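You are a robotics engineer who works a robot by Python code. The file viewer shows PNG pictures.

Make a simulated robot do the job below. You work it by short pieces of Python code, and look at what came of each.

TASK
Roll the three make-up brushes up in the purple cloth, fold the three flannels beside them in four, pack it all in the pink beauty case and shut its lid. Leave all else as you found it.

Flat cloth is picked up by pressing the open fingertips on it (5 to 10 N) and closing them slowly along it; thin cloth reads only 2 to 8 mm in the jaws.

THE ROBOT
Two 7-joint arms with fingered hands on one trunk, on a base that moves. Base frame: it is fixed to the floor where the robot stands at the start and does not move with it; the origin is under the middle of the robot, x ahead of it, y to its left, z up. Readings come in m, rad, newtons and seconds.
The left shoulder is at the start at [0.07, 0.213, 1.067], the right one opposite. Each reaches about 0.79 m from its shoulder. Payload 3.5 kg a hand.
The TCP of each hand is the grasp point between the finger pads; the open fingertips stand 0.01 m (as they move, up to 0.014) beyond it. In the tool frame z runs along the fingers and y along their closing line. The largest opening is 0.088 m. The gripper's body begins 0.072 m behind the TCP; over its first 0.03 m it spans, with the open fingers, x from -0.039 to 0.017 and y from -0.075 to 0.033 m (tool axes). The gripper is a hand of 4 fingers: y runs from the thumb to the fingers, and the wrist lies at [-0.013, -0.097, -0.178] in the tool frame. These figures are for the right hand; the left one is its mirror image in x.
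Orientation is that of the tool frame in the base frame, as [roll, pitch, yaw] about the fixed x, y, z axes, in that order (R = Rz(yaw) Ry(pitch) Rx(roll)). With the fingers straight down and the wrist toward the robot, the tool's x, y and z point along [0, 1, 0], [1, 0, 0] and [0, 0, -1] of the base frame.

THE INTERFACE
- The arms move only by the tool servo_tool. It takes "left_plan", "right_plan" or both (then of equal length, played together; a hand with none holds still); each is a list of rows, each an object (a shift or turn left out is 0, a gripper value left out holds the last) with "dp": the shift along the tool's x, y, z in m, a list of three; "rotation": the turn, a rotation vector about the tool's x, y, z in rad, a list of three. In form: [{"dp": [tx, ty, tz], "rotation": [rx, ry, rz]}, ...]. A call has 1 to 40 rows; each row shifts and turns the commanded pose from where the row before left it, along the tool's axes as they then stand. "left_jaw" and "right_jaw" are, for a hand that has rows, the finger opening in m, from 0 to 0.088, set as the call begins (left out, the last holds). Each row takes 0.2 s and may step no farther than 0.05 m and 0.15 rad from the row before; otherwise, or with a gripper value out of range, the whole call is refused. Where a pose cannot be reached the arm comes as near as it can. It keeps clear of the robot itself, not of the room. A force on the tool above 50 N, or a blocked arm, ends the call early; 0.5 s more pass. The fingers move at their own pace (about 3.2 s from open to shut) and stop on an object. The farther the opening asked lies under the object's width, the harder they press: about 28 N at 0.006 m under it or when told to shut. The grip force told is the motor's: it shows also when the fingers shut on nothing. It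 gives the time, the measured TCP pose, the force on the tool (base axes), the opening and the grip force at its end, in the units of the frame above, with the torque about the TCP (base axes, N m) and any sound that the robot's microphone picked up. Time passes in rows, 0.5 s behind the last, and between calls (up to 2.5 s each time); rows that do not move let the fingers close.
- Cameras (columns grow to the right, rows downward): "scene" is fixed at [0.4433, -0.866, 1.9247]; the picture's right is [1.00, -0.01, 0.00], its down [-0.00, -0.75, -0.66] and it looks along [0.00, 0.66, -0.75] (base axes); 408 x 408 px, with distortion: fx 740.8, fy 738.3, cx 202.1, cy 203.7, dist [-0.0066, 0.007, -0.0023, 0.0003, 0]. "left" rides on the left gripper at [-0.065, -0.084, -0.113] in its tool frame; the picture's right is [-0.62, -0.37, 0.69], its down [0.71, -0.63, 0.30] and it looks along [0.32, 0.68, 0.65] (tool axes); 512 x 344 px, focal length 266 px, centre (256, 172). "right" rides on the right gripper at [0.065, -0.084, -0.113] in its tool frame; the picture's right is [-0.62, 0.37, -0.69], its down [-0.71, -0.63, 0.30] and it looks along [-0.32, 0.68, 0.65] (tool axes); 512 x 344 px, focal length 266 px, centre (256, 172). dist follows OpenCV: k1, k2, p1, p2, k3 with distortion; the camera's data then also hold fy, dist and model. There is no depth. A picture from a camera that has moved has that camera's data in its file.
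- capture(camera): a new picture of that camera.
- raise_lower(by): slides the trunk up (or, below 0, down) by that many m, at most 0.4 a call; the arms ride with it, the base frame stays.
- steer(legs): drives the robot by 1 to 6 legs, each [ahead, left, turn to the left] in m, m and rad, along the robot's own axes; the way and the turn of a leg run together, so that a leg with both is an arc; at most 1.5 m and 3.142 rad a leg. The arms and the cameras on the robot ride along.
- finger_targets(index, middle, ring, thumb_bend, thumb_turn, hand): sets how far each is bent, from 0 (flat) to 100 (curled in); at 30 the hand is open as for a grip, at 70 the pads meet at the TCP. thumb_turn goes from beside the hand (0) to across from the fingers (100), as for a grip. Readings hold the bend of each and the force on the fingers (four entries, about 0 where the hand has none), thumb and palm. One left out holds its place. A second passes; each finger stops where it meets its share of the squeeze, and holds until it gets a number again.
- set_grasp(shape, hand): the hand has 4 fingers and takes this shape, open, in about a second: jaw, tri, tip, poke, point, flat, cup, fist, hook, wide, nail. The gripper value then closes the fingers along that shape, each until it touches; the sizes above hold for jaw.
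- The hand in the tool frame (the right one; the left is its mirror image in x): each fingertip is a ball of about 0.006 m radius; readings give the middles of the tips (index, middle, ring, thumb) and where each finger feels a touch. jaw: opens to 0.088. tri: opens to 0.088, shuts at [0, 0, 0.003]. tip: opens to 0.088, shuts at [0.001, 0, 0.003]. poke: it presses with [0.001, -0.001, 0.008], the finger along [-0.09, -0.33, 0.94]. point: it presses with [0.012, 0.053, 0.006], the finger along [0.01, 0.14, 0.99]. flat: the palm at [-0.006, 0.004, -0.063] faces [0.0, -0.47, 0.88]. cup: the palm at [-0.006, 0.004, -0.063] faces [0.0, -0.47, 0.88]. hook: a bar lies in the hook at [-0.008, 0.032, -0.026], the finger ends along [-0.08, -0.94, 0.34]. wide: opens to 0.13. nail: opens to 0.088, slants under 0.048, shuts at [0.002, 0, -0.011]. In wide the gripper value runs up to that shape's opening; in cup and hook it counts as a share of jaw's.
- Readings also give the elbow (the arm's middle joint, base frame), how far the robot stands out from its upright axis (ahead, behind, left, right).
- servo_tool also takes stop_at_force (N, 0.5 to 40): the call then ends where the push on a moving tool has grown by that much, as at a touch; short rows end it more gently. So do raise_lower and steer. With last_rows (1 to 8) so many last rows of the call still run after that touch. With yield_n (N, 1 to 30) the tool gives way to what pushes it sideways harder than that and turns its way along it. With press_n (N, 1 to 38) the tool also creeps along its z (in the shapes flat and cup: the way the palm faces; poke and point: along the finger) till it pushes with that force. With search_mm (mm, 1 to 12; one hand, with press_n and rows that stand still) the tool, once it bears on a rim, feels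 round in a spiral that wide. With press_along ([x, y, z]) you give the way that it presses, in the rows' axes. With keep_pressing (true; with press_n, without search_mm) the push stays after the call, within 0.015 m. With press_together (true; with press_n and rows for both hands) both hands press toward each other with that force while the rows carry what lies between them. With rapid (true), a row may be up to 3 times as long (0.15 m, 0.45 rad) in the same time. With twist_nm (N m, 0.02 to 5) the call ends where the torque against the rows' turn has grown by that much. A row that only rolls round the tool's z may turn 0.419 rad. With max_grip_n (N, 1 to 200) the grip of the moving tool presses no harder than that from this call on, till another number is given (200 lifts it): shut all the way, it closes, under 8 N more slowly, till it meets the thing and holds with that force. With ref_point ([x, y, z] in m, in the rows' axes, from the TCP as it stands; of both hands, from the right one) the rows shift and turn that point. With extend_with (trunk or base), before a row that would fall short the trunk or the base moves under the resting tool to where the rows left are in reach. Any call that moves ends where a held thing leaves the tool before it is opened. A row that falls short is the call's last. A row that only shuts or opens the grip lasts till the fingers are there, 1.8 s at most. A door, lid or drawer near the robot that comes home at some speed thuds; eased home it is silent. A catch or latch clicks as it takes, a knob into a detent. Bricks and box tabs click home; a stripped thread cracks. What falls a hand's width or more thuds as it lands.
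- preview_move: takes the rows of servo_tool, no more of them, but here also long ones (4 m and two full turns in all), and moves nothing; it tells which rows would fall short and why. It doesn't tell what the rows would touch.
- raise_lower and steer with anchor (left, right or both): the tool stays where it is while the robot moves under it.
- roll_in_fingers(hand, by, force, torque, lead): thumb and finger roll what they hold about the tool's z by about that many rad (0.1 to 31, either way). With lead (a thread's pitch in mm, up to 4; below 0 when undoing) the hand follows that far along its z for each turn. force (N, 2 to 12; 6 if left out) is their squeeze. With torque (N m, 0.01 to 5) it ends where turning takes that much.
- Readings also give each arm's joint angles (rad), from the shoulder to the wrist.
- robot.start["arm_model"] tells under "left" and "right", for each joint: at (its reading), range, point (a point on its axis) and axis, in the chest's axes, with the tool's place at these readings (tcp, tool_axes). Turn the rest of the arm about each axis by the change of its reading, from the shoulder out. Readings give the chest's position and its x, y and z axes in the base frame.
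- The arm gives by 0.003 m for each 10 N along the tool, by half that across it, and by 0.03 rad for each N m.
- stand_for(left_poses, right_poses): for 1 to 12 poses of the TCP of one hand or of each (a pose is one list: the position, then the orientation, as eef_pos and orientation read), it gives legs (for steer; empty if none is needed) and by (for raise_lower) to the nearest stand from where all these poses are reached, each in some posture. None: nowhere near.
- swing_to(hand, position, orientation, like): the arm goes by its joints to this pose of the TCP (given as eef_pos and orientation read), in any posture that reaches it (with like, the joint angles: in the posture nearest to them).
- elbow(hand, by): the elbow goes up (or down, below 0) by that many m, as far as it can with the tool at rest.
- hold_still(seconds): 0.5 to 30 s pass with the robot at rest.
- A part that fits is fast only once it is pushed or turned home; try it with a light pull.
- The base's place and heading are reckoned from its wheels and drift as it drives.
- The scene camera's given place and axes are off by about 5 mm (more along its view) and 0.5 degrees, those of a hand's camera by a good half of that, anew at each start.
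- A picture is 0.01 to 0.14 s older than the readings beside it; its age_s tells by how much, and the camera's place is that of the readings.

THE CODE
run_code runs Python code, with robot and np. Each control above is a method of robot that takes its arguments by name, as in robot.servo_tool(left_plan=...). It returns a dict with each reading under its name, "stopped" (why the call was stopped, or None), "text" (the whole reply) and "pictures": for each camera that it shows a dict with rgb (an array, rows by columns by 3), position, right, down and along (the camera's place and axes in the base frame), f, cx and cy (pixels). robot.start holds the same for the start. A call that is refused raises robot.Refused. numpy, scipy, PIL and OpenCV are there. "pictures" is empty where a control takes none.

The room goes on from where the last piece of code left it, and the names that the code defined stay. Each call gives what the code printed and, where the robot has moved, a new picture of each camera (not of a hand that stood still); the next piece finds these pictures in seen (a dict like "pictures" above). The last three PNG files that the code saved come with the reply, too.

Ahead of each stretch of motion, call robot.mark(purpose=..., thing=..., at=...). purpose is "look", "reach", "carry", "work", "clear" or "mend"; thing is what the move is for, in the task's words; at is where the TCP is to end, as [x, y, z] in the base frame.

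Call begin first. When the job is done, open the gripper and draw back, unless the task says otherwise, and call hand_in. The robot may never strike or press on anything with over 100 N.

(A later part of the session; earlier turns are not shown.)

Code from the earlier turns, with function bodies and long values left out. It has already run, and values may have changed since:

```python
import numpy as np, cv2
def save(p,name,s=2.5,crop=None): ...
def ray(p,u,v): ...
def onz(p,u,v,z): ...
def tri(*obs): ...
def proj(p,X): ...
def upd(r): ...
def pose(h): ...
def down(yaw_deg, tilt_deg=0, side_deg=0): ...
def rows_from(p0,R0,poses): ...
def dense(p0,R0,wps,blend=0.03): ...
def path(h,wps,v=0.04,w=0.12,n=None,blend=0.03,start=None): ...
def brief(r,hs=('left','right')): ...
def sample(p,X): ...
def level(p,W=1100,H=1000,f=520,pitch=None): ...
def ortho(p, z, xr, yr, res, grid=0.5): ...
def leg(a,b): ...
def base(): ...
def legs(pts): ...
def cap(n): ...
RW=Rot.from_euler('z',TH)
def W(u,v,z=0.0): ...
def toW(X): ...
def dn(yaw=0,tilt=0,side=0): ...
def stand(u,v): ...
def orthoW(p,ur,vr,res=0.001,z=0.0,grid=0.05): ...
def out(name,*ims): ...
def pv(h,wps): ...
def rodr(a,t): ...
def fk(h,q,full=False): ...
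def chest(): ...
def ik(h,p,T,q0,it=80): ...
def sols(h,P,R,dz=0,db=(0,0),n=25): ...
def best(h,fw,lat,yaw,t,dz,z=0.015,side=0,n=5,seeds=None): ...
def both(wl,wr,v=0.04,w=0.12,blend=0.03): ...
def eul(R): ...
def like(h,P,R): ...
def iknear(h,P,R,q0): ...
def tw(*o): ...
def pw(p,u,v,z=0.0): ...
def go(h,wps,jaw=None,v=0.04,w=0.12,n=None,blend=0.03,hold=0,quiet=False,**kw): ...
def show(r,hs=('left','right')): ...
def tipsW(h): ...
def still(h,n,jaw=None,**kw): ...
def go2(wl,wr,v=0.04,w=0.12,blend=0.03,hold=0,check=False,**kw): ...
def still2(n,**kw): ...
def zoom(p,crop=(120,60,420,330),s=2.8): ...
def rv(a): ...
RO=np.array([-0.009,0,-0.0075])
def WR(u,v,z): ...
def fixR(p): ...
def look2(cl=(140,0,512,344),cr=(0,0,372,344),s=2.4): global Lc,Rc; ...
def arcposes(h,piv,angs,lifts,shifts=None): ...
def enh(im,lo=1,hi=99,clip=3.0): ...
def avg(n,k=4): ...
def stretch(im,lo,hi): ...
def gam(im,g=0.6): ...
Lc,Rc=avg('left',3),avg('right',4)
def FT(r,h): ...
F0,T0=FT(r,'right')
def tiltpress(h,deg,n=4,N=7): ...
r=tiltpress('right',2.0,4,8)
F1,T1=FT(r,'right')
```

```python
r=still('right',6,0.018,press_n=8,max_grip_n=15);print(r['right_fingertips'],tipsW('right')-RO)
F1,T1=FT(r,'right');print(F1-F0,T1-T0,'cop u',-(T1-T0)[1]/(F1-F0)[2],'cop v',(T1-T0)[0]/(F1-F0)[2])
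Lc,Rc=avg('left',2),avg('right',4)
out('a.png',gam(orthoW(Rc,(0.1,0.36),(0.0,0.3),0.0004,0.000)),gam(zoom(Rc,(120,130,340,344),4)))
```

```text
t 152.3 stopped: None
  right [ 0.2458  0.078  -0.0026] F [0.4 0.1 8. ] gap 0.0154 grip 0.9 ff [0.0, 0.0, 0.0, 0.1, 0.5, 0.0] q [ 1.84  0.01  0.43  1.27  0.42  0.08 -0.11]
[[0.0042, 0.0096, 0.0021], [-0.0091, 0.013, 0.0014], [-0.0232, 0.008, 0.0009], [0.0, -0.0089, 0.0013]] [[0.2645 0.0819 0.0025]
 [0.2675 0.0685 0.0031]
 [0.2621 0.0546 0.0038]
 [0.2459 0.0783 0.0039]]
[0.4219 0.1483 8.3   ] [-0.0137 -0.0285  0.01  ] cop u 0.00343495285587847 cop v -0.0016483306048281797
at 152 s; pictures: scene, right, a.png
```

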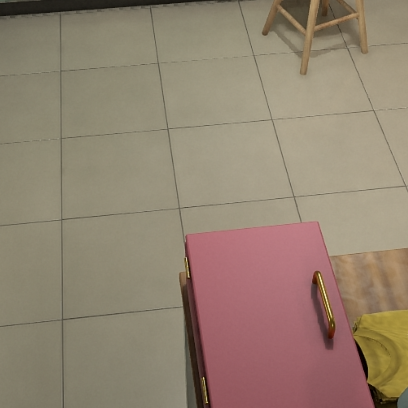

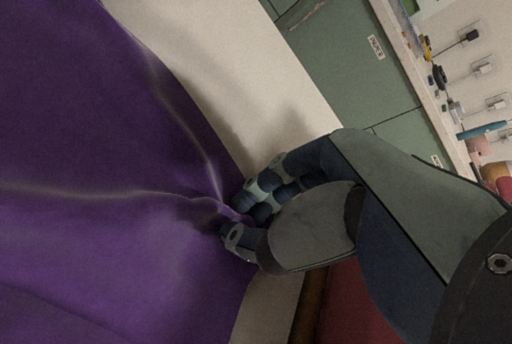

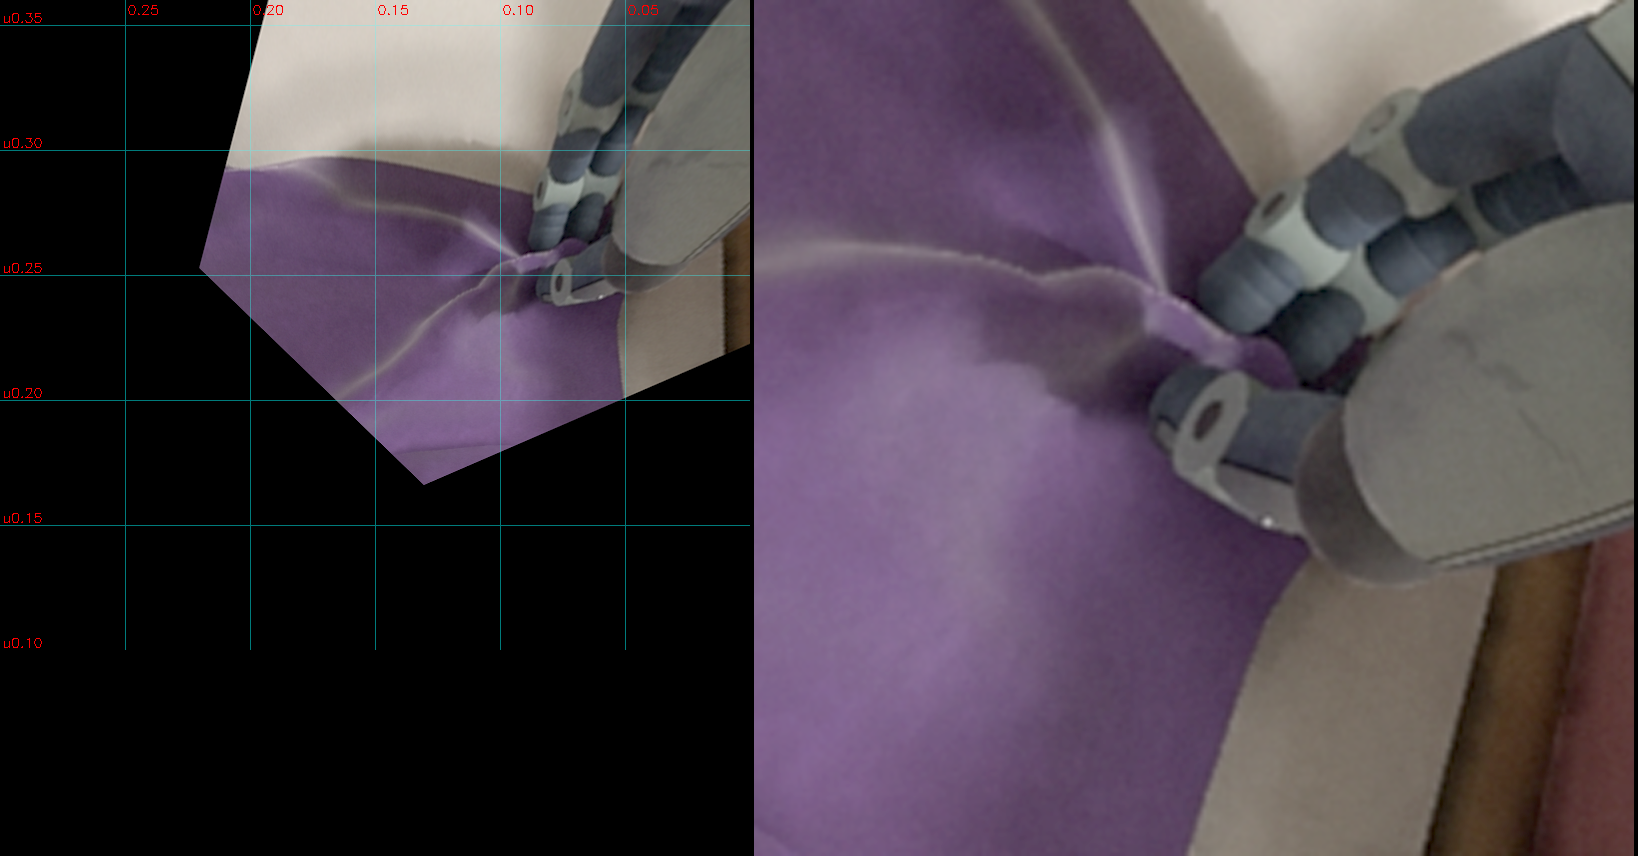

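```python
r=still('right',3,0.0,press_n=5,max_grip_n=15);print(r['right_fingertips'])
robot.mark(purpose='work',thing='purple cloth',at=WR(0.256,0.074,0.028).tolist())
r=go('right',[(WR(0.256,0.074,0.026),dn(-2,0))],v=0.012,hold=1);print(r['right_fingertips'])
Lc,Rc=avg('left',2),avg('right',3)
out('a.png',gam(zoom(Lc,(200,0,512,344),2.4)),gam(zoom(Rc,(0,100,340,344),3)))
```

```text
t 153.6 stopped: None
  right [ 0.2466  0.078  -0.0021] F [ 0.7 -1.1  5.9] gap 0.007 grip 14.8 ff [0.1, 0.0, 0.1, 0.0, 0.0, 0.0] q [ 1.84  0.01  0.43  1.27  0.42  0.07 -0.11]
[[0.0046, 0.0081, 0.0025], [-0.0085, 0.007, 0.0027], [-0.0231, 0.0056, 0.001], [0.0006, -0.0029, -0.0004]]
t 154.9 stopped: None
  right [0.2449 0.0739 0.0149] F [ 0.   0.  -0.4] gap 0.0038 grip 15.0 ff [0.0, 0.0, 0.1, 0.0, 0.0, 0.1] q [ 1.9   0.04  0.43  1.35  0.42  0.11 -0.1 ]
[[0.0057, 0.0072, 0.0028], [-0.0093, 0.0066, 0.0018], [-0.0233, 0.0025, 0.0008], [0.0014, -0.0026, 0.0014]]
at 155 s; pictures: scene, right, a.png
```

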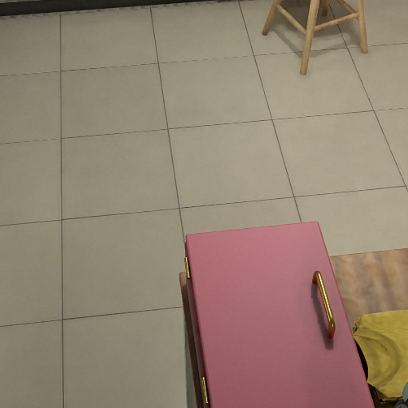

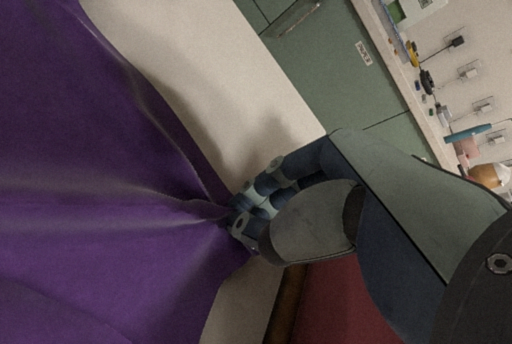

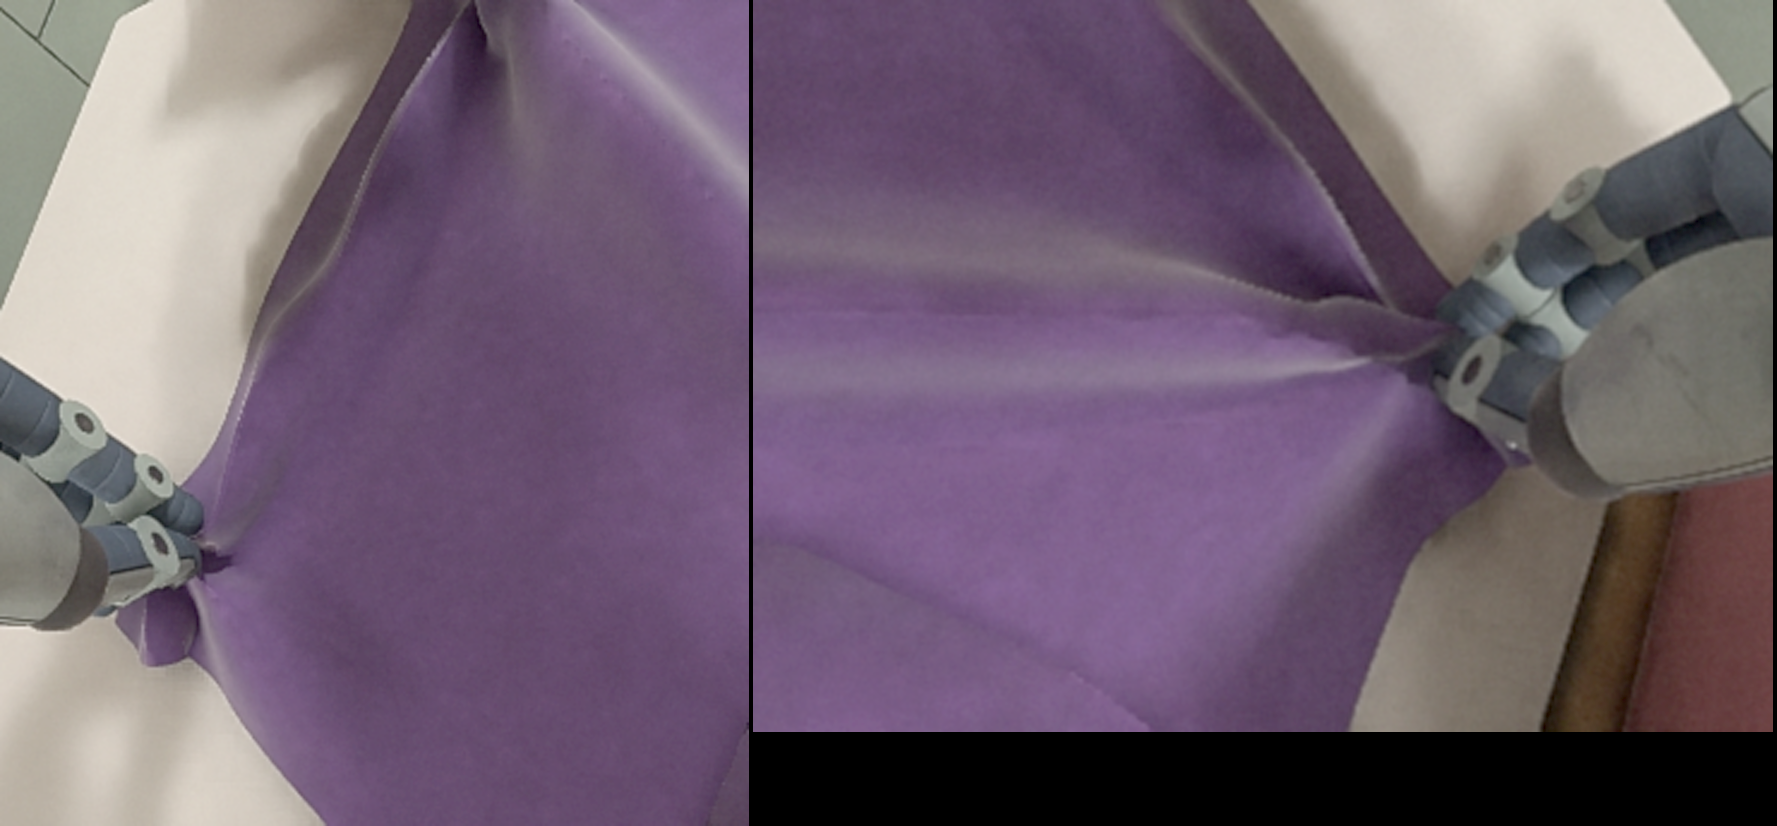

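```python
robot.mark(purpose='work',thing='purple cloth',at=W(0.09,0.235,0.045).tolist())
wl=[(W(0.255,0.231,0.065),rv(-3)*dn(-30,3)),(W(0.18,0.234,0.09),rv(-10)*dn(-26,2)),(W(0.115,0.236,0.07),rv(-16)*dn(-22,2)),(W(0.09,0.236,0.048),rv(-18)*dn(-22,2))]
wr=[(WR(0.235,0.075,0.06),rv(-3)*dn(2,0)),(WR(0.18,0.077,0.08),rv(-10)*dn(8,0)),(WR(0.128,0.079,0.065),rv(-16)*dn(13,0)),(WR(0.108,0.079,0.048),rv(-18)*dn(14,0))]
r=go2(wl,wr,v=0.018,w=0.07,blend=0.02,check=True)
Lc,Rc=avg('left',2),avg('right',3)
out('a.png',gam(zoom(Lc,(140,0,512,344),2.4)),gam(zoom(Rc,(0,0,372,344),2.4)))
```

```text
t 159.1 stopped: None
  left [0.0907 0.2357 0.0468] F [-0.2 -0.1 -0.9] gap 0.0 grip 14.0 ff [0.0, 0.0, 0.0, 0.0, 0.1, 0.0] q [ 1.6   0.53  1.1   2.14  0.57  1.11 -0.86]
  right [0.099  0.0788 0.0403] F [ 0.5  0.2 -0.2] gap 0.0038 grip 15.5 ff [0.0, 0.1, 0.1, 0.0, 0.1, 0.0] q [ 2.09  0.09  0.35  2.18  0.28  1.01 -0.18]
at 159 s; pictures: scene, right, left, a.png
```

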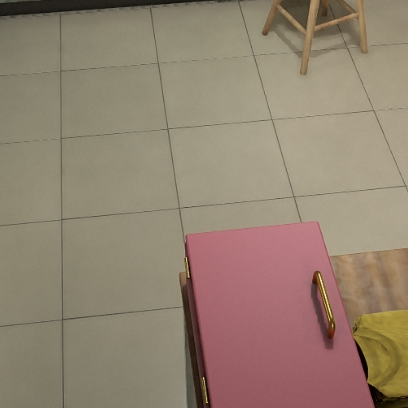

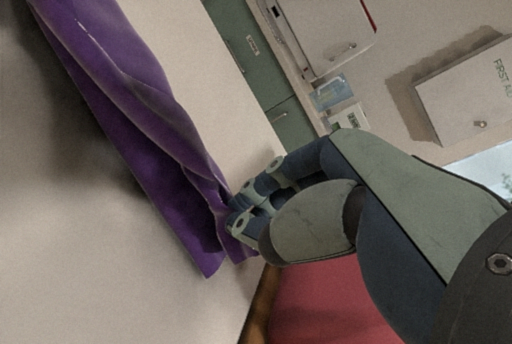

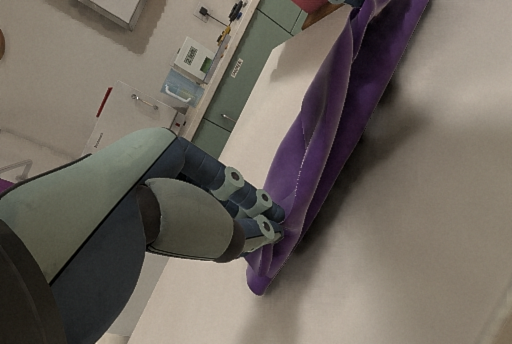

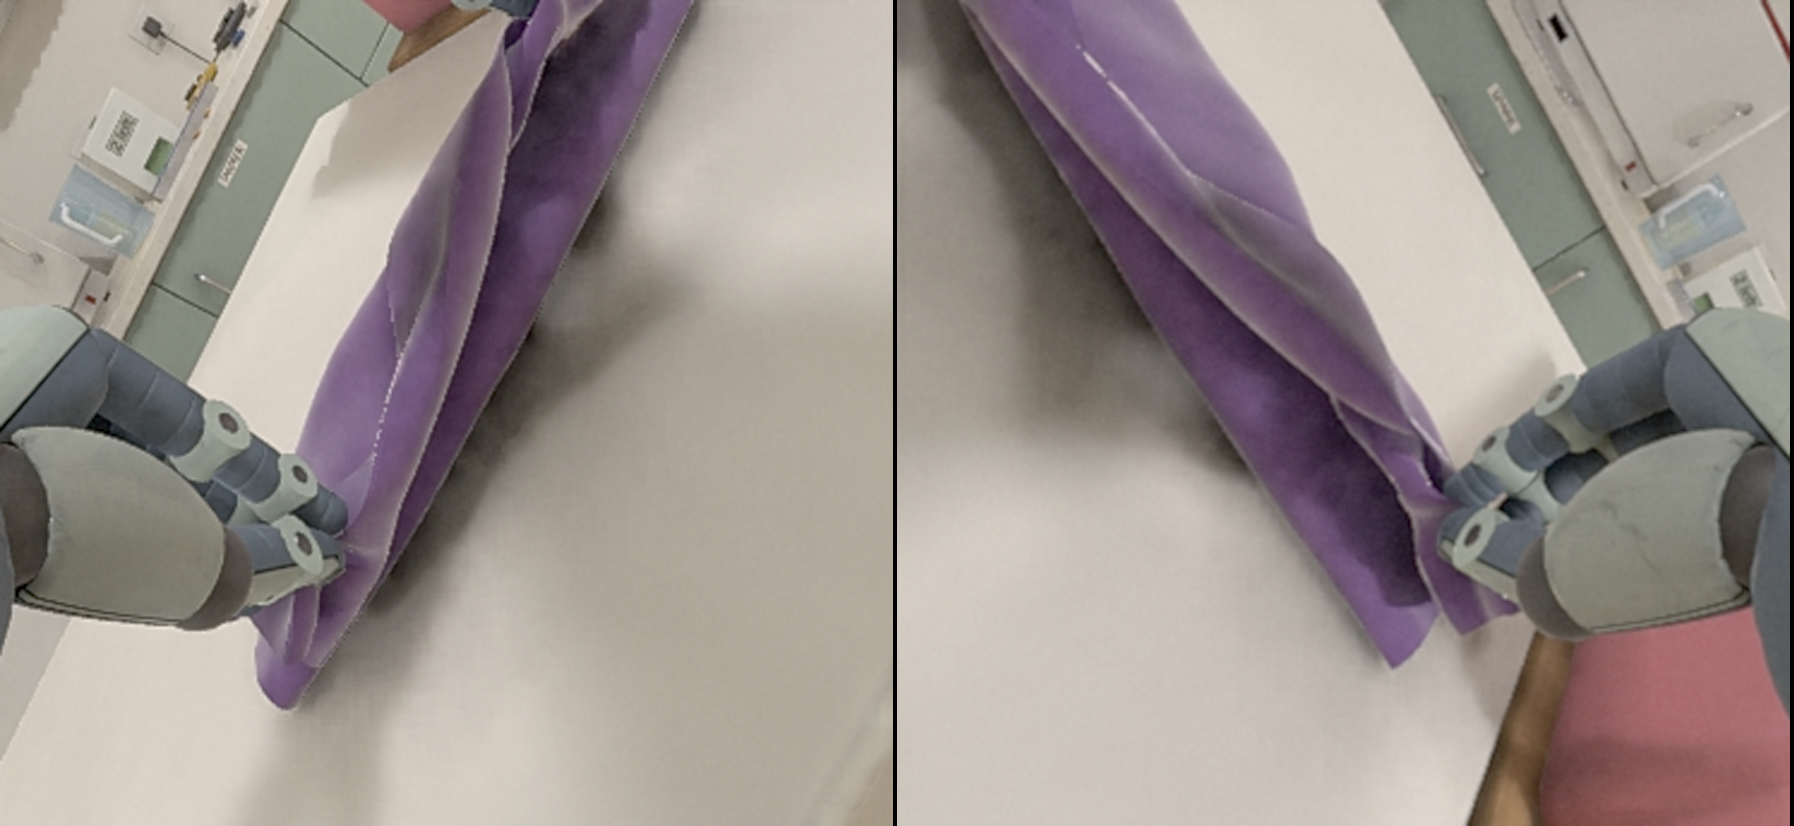

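```python
def zl(x,y,c=(140,0),s=2.4): return c[0]+x/s,c[1]+y/s
def zr(x,y,c=(0,0),s=2.4,off=897): return c[0]+(x-off)/s,c[1]+y/s
print('rear L',[pw(Lc,*zl(*p),0.004) for p in [(295,708),(500,375),(690,10)]])
print('rear R',[pw(Rc,*zr(*p),0.004) for p in [(1395,667),(1200,390),(1000,80)]])
print('front sil L',[pw(Lc,*zl(*p),0.025) for p in [(310,410),(390,250),(470,100)]])
print('front sil R',[pw(Rc,*zr(*p),0.025) for p in [(1200,50),(1290,200),(1400,380)]])
```

```text
rear L [array([0.1231, 0.2958, 0.004 ]), array([0.108 , 0.1769, 0.004 ]), array([0.1071, 0.0633, 0.004 ])]
rear R [array([0.1056, 0.054 , 0.004 ]), array([0.1047, 0.1421, 0.004 ]), array([0.1085, 0.2254, 0.004 ])]
front sil L [array([0.1696, 0.2105, 0.025 ]), array([0.1702, 0.1456, 0.025 ]), array([0.1667, 0.0867, 0.025 ])]
front sil R [array([0.1577, 0.2282, 0.025 ]), array([0.1553, 0.18  , 0.025 ]), array([0.1533, 0.118 , 0.025 ])]
at 159 s; pictures: none, as the robot has not moved
```

```python
robot.mark(purpose='work',thing='purple cloth',at=W(0.068,0.236,0.016).tolist())
r=go2([(W(0.075,0.236,0.033),rv(-22)*dn(-22,2)),(W(0.068,0.236,0.017),rv(-24)*dn(-22,2))],[(WR(0.093,0.079,0.034),rv(-22)*dn(14,0)),(WR(0.086,0.079,0.017),rv(-24)*dn(14,0))],v=0.01,w=0.07,blend=0.006,check=True)
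robot.mark(purpose='clear',thing='purple cloth',at=W(0.05,0.25,0.06).tolist())
r=go2([(W(0.064,0.236,0.021),rv(-24)*dn(-22,2))],[(WR(0.081,0.079,0.021),rv(-24)*dn(14,0))],hold=2,left_jaw=0.024,right_jaw=0.024)
wl=[(W(0.058,0.245,0.055),rv(-18)*dn(-24,2)),(W(0.11,0.34,0.08),dn(-60)),(W(0.19,0.40,0.06),dn(-85))]
wr=[(WR(0.075,0.075,0.055),rv(-18)*dn(14,0)),(WR(0.10,0.11,0.085),rv(-8)*dn(8,0)),(WR(0.125,0.172,0.075),dn(0,-6))]
robot.mark(purpose='reach',thing='roll of brushes',at=WR(0.125,0.172,0.075).tolist())
r=go2(wl,wr,v=0.03,blend=0.02,check=True,right_jaw=0.05)
Lc,Rc=avg('left',3),avg('right',3)
out('a.png',gam(zoom(Lc,(180,0,400,200),4)),gam(zoom(Rc,(0,0,372,344),2.4)))
out('b.png',gam(orthoW(Lc,(0.0,0.26),(0.0,0.34),0.0004,0.01)),gam(orthoW(Rc,(0.0,0.26),(0.0,0.34),0.0004,0.01)))
```

```text
t 160.8 stopped: None
  left [0.068  0.2355 0.0175] F [ 0.2  0.2 -0.8] gap 0.0 grip 15.0 ff [0.0, 0.0, 0.1, 0.0, 0.0, 0.1] q [ 1.75  0.24  0.58  2.16 -0.02  1.34 -0.91]
  right [0.0773 0.0791 0.0097] F [ 0.6  0.  -0.2] gap 0.0038 grip 14.9 ff [0.1, 0.1, 0.0, 0.1, 0.1, 0.0] q [ 1.91  0.06  0.33  2.19  0.27  1.31 -0.19]
t 162.3 stopped: None
  left [0.0635 0.2362 0.0204] F [-0.1  0.1 -0.9] gap 0.0251 grip 0.2 ff [0.0, 0.0, 0.1, 0.0, 0.0, 0.1] q [ 1.76  0.25  0.59  2.18 -0.01  1.34 -0.92]
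  right [0.0724 0.0792 0.0134] F [ 0.4  0.1 -0.1] gap 0.0248 grip 0.0 ff [0.0, 0.0, 0.0, 0.0, 0.1, 0.0] q [ 1.91  0.09  0.36  2.21  0.3   1.32 -0.2 ]
t 166.0 stopped: None
  left [0.1902 0.4006 0.0597] F [-0.1 -0.3 -0.8] gap 0.0251 grip 0.0 ff [0.2, 0.0, 0.0, 0.1, 0.0, 0.0] q [ 1.78  0.56  0.82  1.1   0.45 -0.87 -2.08]
  right [0.1167 0.1714 0.0669] F [ 0.1 -0.3 -0.5] gap 0.0483 grip 0.0 ff [0.1, 0.0, 0.0, 0.0, 0.0, 0.0] q [2.05 0.02 0.84 1.78 0.86 0.2  0.14]
at 166 s; pictures: scene, right, left, a.png, b.png
```

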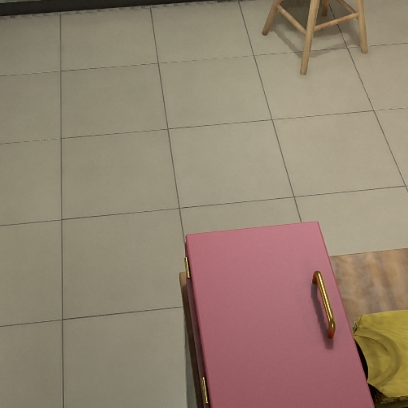

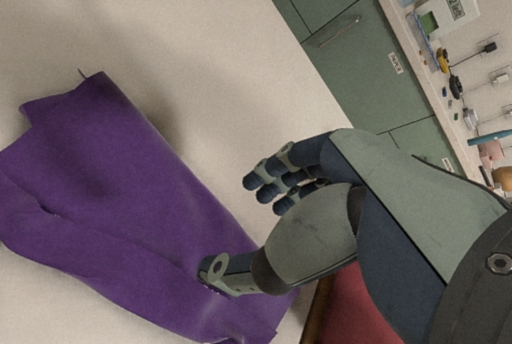

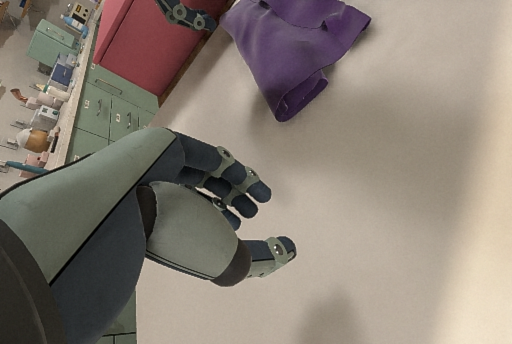

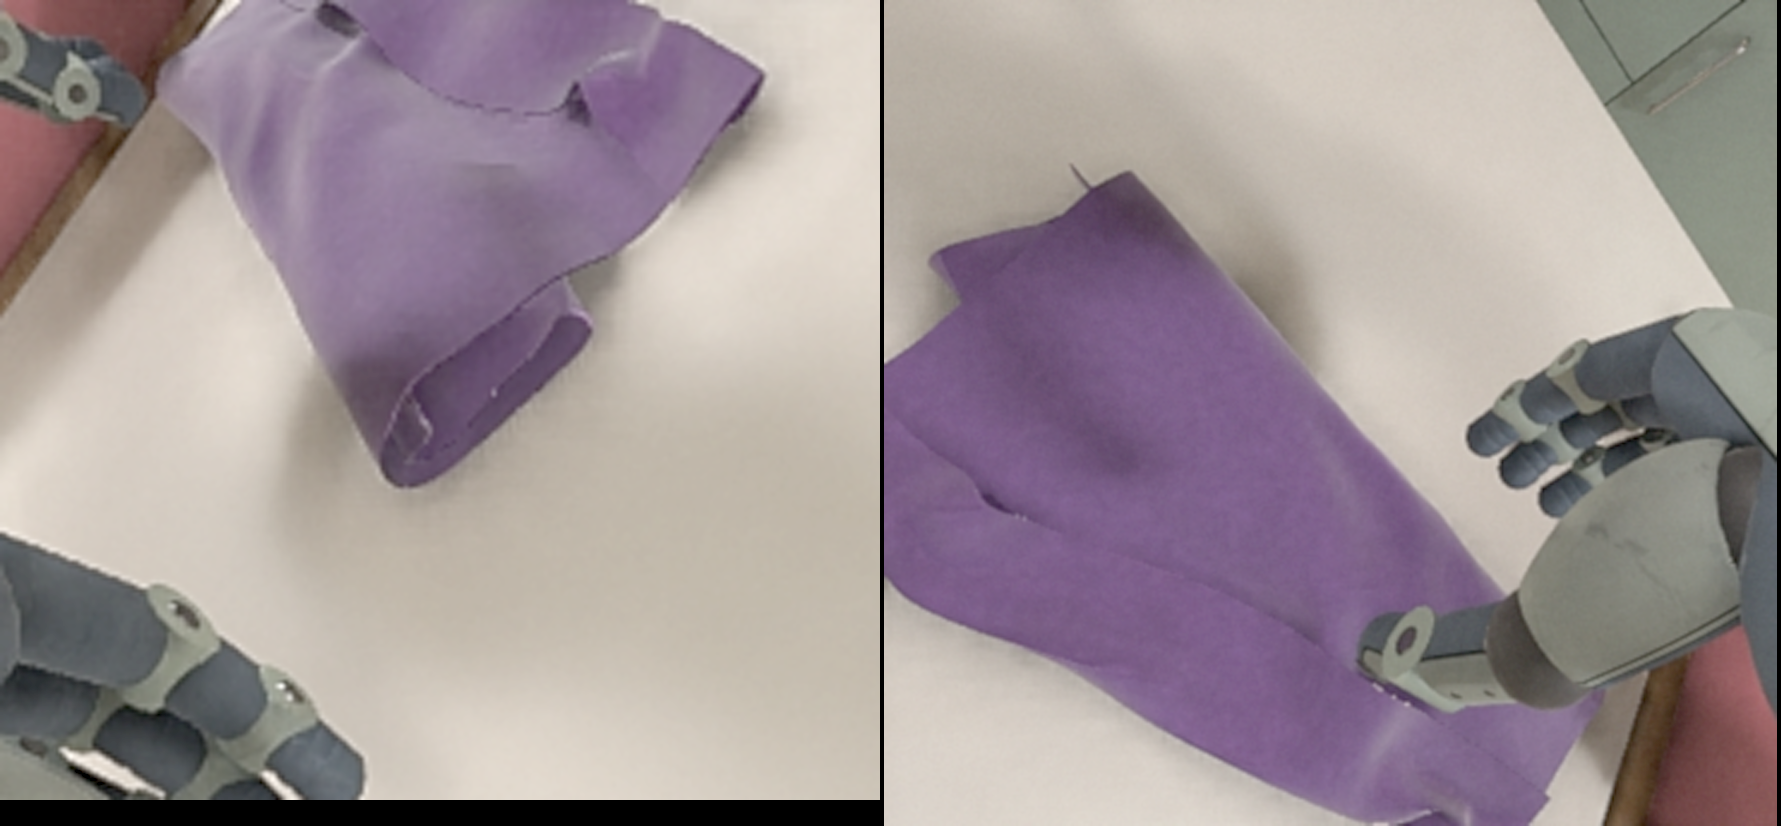

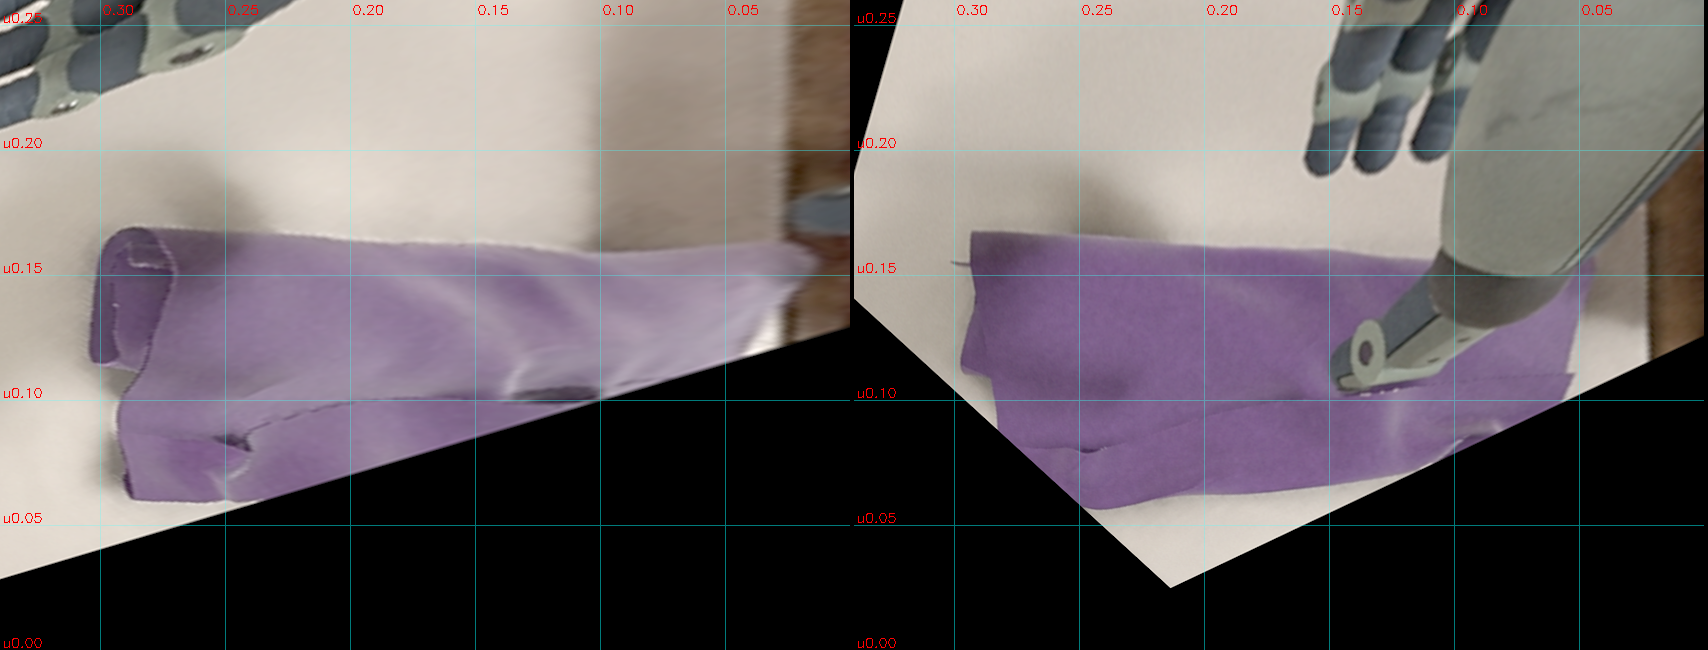

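```python
r=go('right',[(WR(0.143,0.185,0.034),dn(-2,-3)),(WR(0.141,0.185,0.024),dn(-2,-3)),(WR(0.134,0.185,0.0105),dn(-2,-3))],jaw=0.066,v=0.014,blend=0.004)
print(tipsW('right')-RO)
robot.mark(purpose='work',thing='roll of brushes',at=WR(0.134,0.185,0.0105).tolist())
r=still('right',4,0.0,max_grip_n=10,press_n=1.5)
print(tipsW('right')-RO)
Lc,Rc=avg('left',2),avg('right',3)
out('a.png',gam(zoom(Lc,(180,0,400,200),4)),gam(zoom(Rc,(0,0,372,344),2.4)))
```

```text
t 167.8 stopped: None
  right [0.1244 0.1855 0.0029] F [ 0.2  0.1 -0.2] gap 0.0683 grip 0.0 ff [0.0, 0.0, 0.1, 0.0, 0.1, 0.0] q [ 1.87 -0.08  0.78  1.65  0.84  0.34  0.18]
[[0.1725 0.1892 0.004 ]
 [0.1713 0.1755 0.0036]
 [0.1717 0.1613 0.0076]
 [0.0931 0.187  0.0097]]
t 171.6 stopped: None
  right [0.1241 0.1855 0.0024] F [-0.  -0.1  2.6] gap 0.0459 grip 10.2 ff [2.5, 0.1, 0.3, 0.0, 3.3, 0.0] q [ 1.87 -0.08  0.78  1.64  0.84  0.34  0.17]
[[0.147  0.1909 0.006 ]
 [0.1467 0.1763 0.0064]
 [0.1447 0.1622 0.008 ]
 [0.0872 0.1891 0.0101]]
at 172 s; pictures: scene, right, a.png
```

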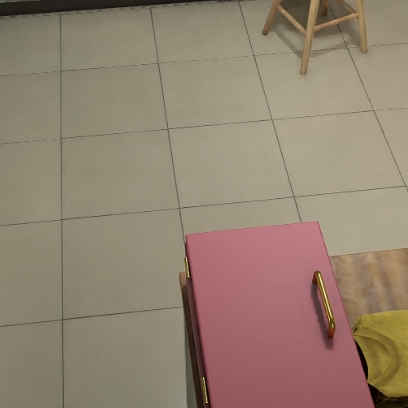

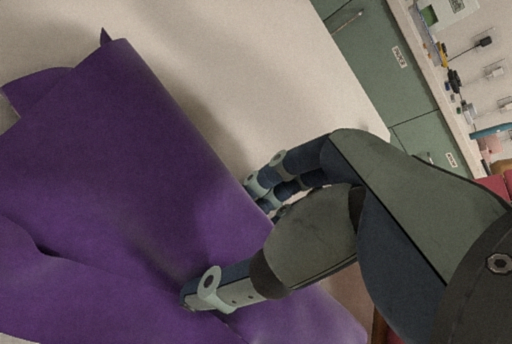

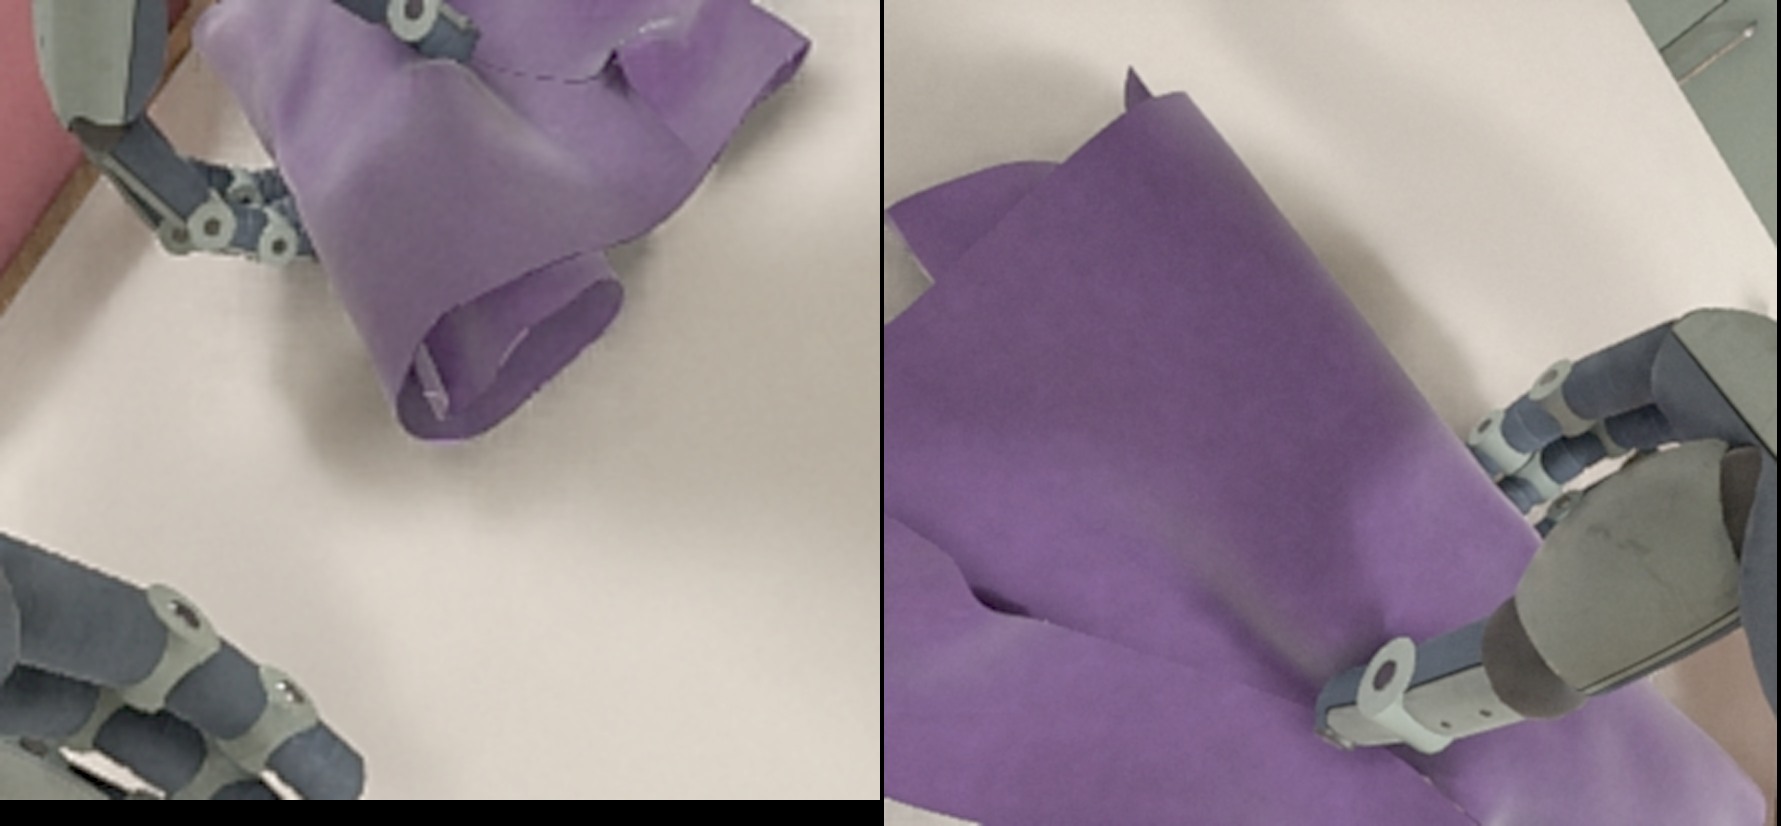

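```python
robot.mark(purpose='work',thing='roll of brushes',at=WR(0.18,0.185,0.09).tolist())
r=go('right',[(WR(0.136,0.185,0.045),dn(-2,-6)),(WR(0.175,0.185,0.092),dn(-2,-15))],v=0.016,w=0.07,blend=0.015)
Lc,Rc=avg('left',2),avg('right',3)
out('a.png',gam(zoom(Lc,(100,0,400,200),3)),gam(zoom(Rc,(0,0,372,344),2.4)))
```

```text
t 173.0 stopped: stopped in row 6 (right hand): the held thing left the tool; the commanded pose is now the measured one
  right [0.1478 0.1847 0.062 ] F [-0.1 -0.4 -0.3] gap 0.0 grip 0.2 ff [0.0, 0.0, 0.0, 0.0, 0.0, 0.1] q [ 1.99 -0.03  0.84  1.53  0.85  0.02  0.04]
at 173 s; pictures: scene, right, a.png
```

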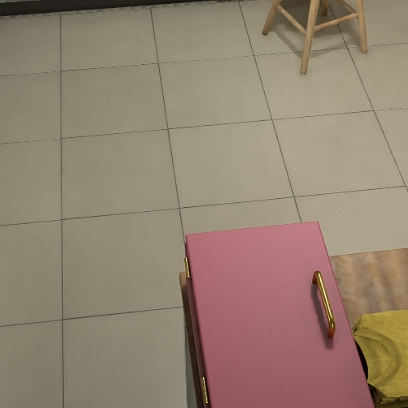

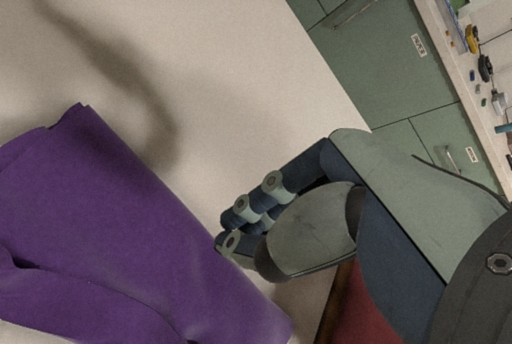

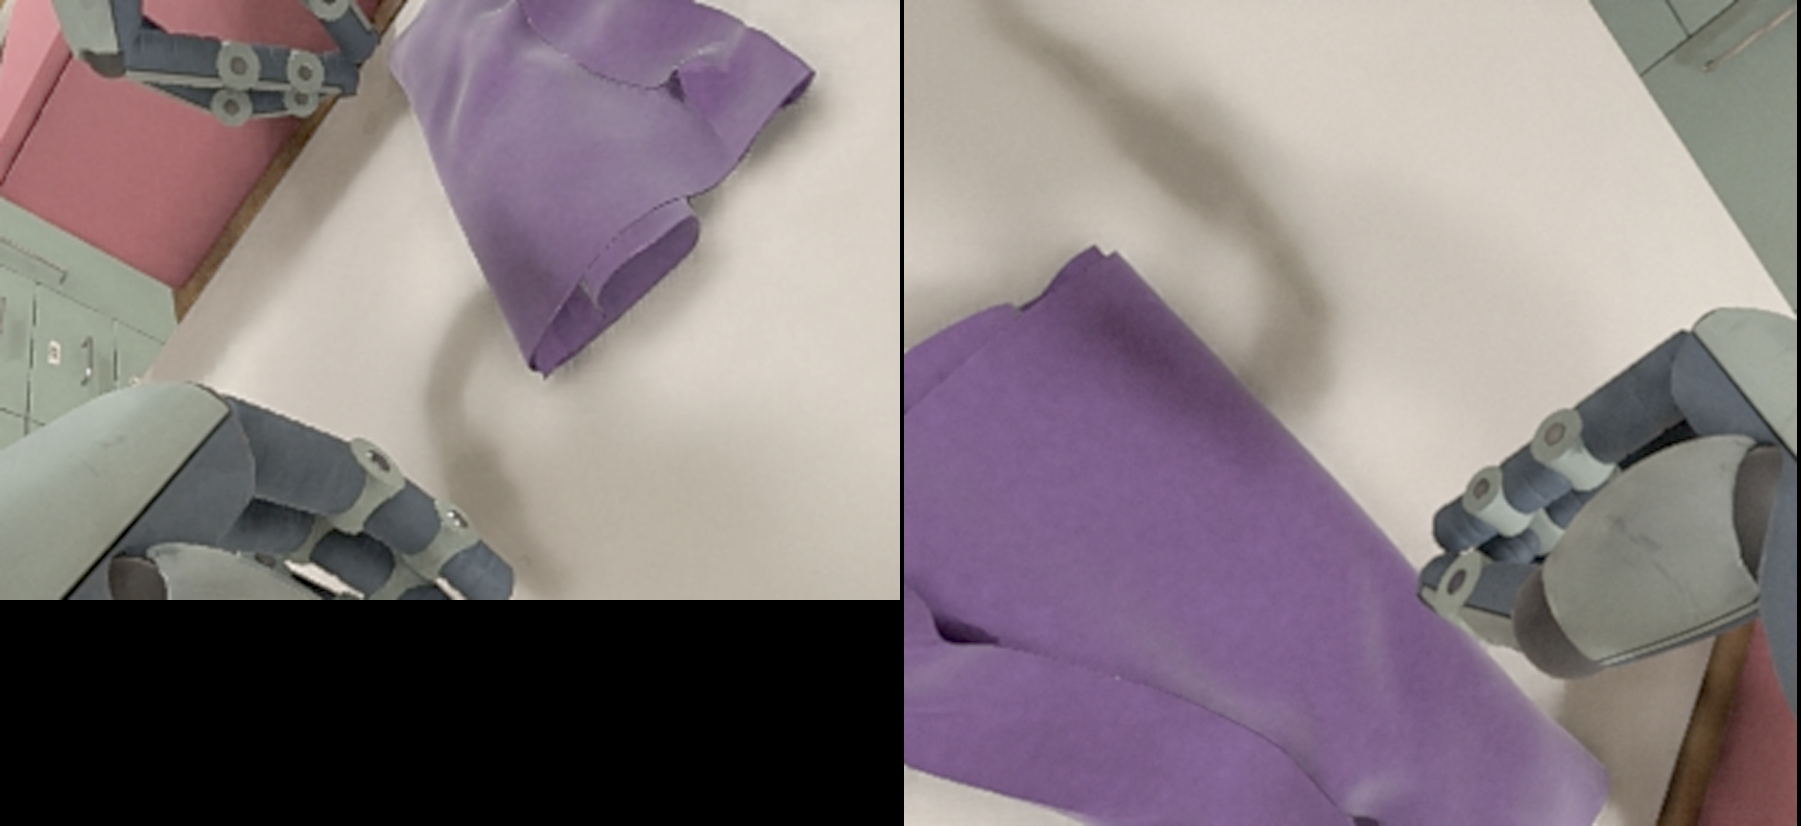

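```python
out('b.png',gam(orthoW(Lc,(0.0,0.26),(0.0,0.34),0.0004,0.01)),gam(orthoW(Rc,(0.0,0.26),(0.0,0.34),0.0004,0.01)))
```

```text
at 173 s; pictures: b.png
```

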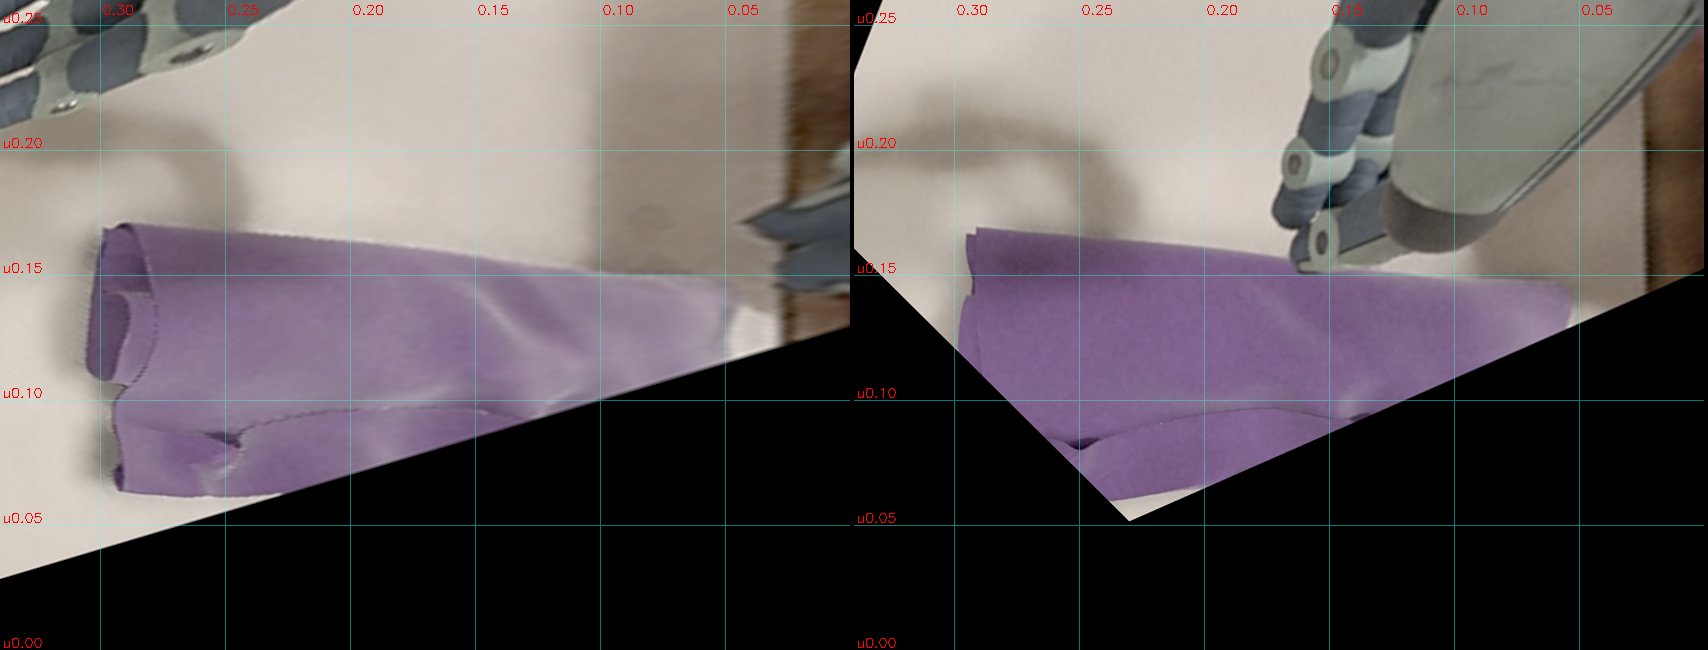

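```python
robot.mark(purpose='mend',thing='roll of brushes',at=WR(0.12,0.18,0.01).tolist())
r=upd(robot.finger_targets(index=32,middle=32,ring=32,thumb_bend=50,thumb_turn=100,hand='right'));show(r,['right']);tp=np.array(r['right_fingertips']);print(tp)
def tcp_for(tip_tool,target,R): return np.array(target)-R.apply(tip_tool)
R_=dn(-5,0)
r=go('right',[(tcp_for(tp[3],WR(0.100,0.181,0.035),R_),R_),(tcp_for(tp[3],WR(0.098,0.181,0.022),R_),R_),(tcp_for(tp[3],WR(0.091,0.182,0.0055),R_),R_)],v=0.015,blend=0.004)
print(tipsW('right')-RO)
Lc,Rc=avg('left',2),avg('right',3)
out('a.png',gam(zoom(Lc,(180,0,400,200),4)),gam(zoom(Rc,(0,0,372,344),2.4)))
```

```text
t 174.3 stopped: None
  right [0.1475 0.1849 0.0623] F [ 0.3 -0.3 -0.2] gap 0.024 grip 0.1 ff [0.1, 0.0, 0.1, 0.1, 0.1, 0.0] q [ 1.99 -0.03  0.84  1.53  0.85  0.02  0.04]
[[ 0.0044  0.0084  0.0053]
 [-0.0095  0.0151  0.0065]
 [-0.0219  0.0241  0.0041]
 [ 0.0004 -0.029   0.0028]]
t 176.2 stopped: None
  right [0.1137 0.1798 0.0124] F [-0.1 -0.7 25.4] gap 0.0246 grip 0.6 ff [0.8, 0.0, 0.0, 0.1, 0.1, 0.0] q [ 1.9  -0.1   0.77  1.73  0.91  0.42  0.34]
[[0.1339 0.1832 0.0149]
 [0.163  0.1676 0.0157]
 [0.1677 0.1524 0.0199]
 [0.0938 0.181  0.0165]]
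at 176 s; pictures: scene, right, a.png
```

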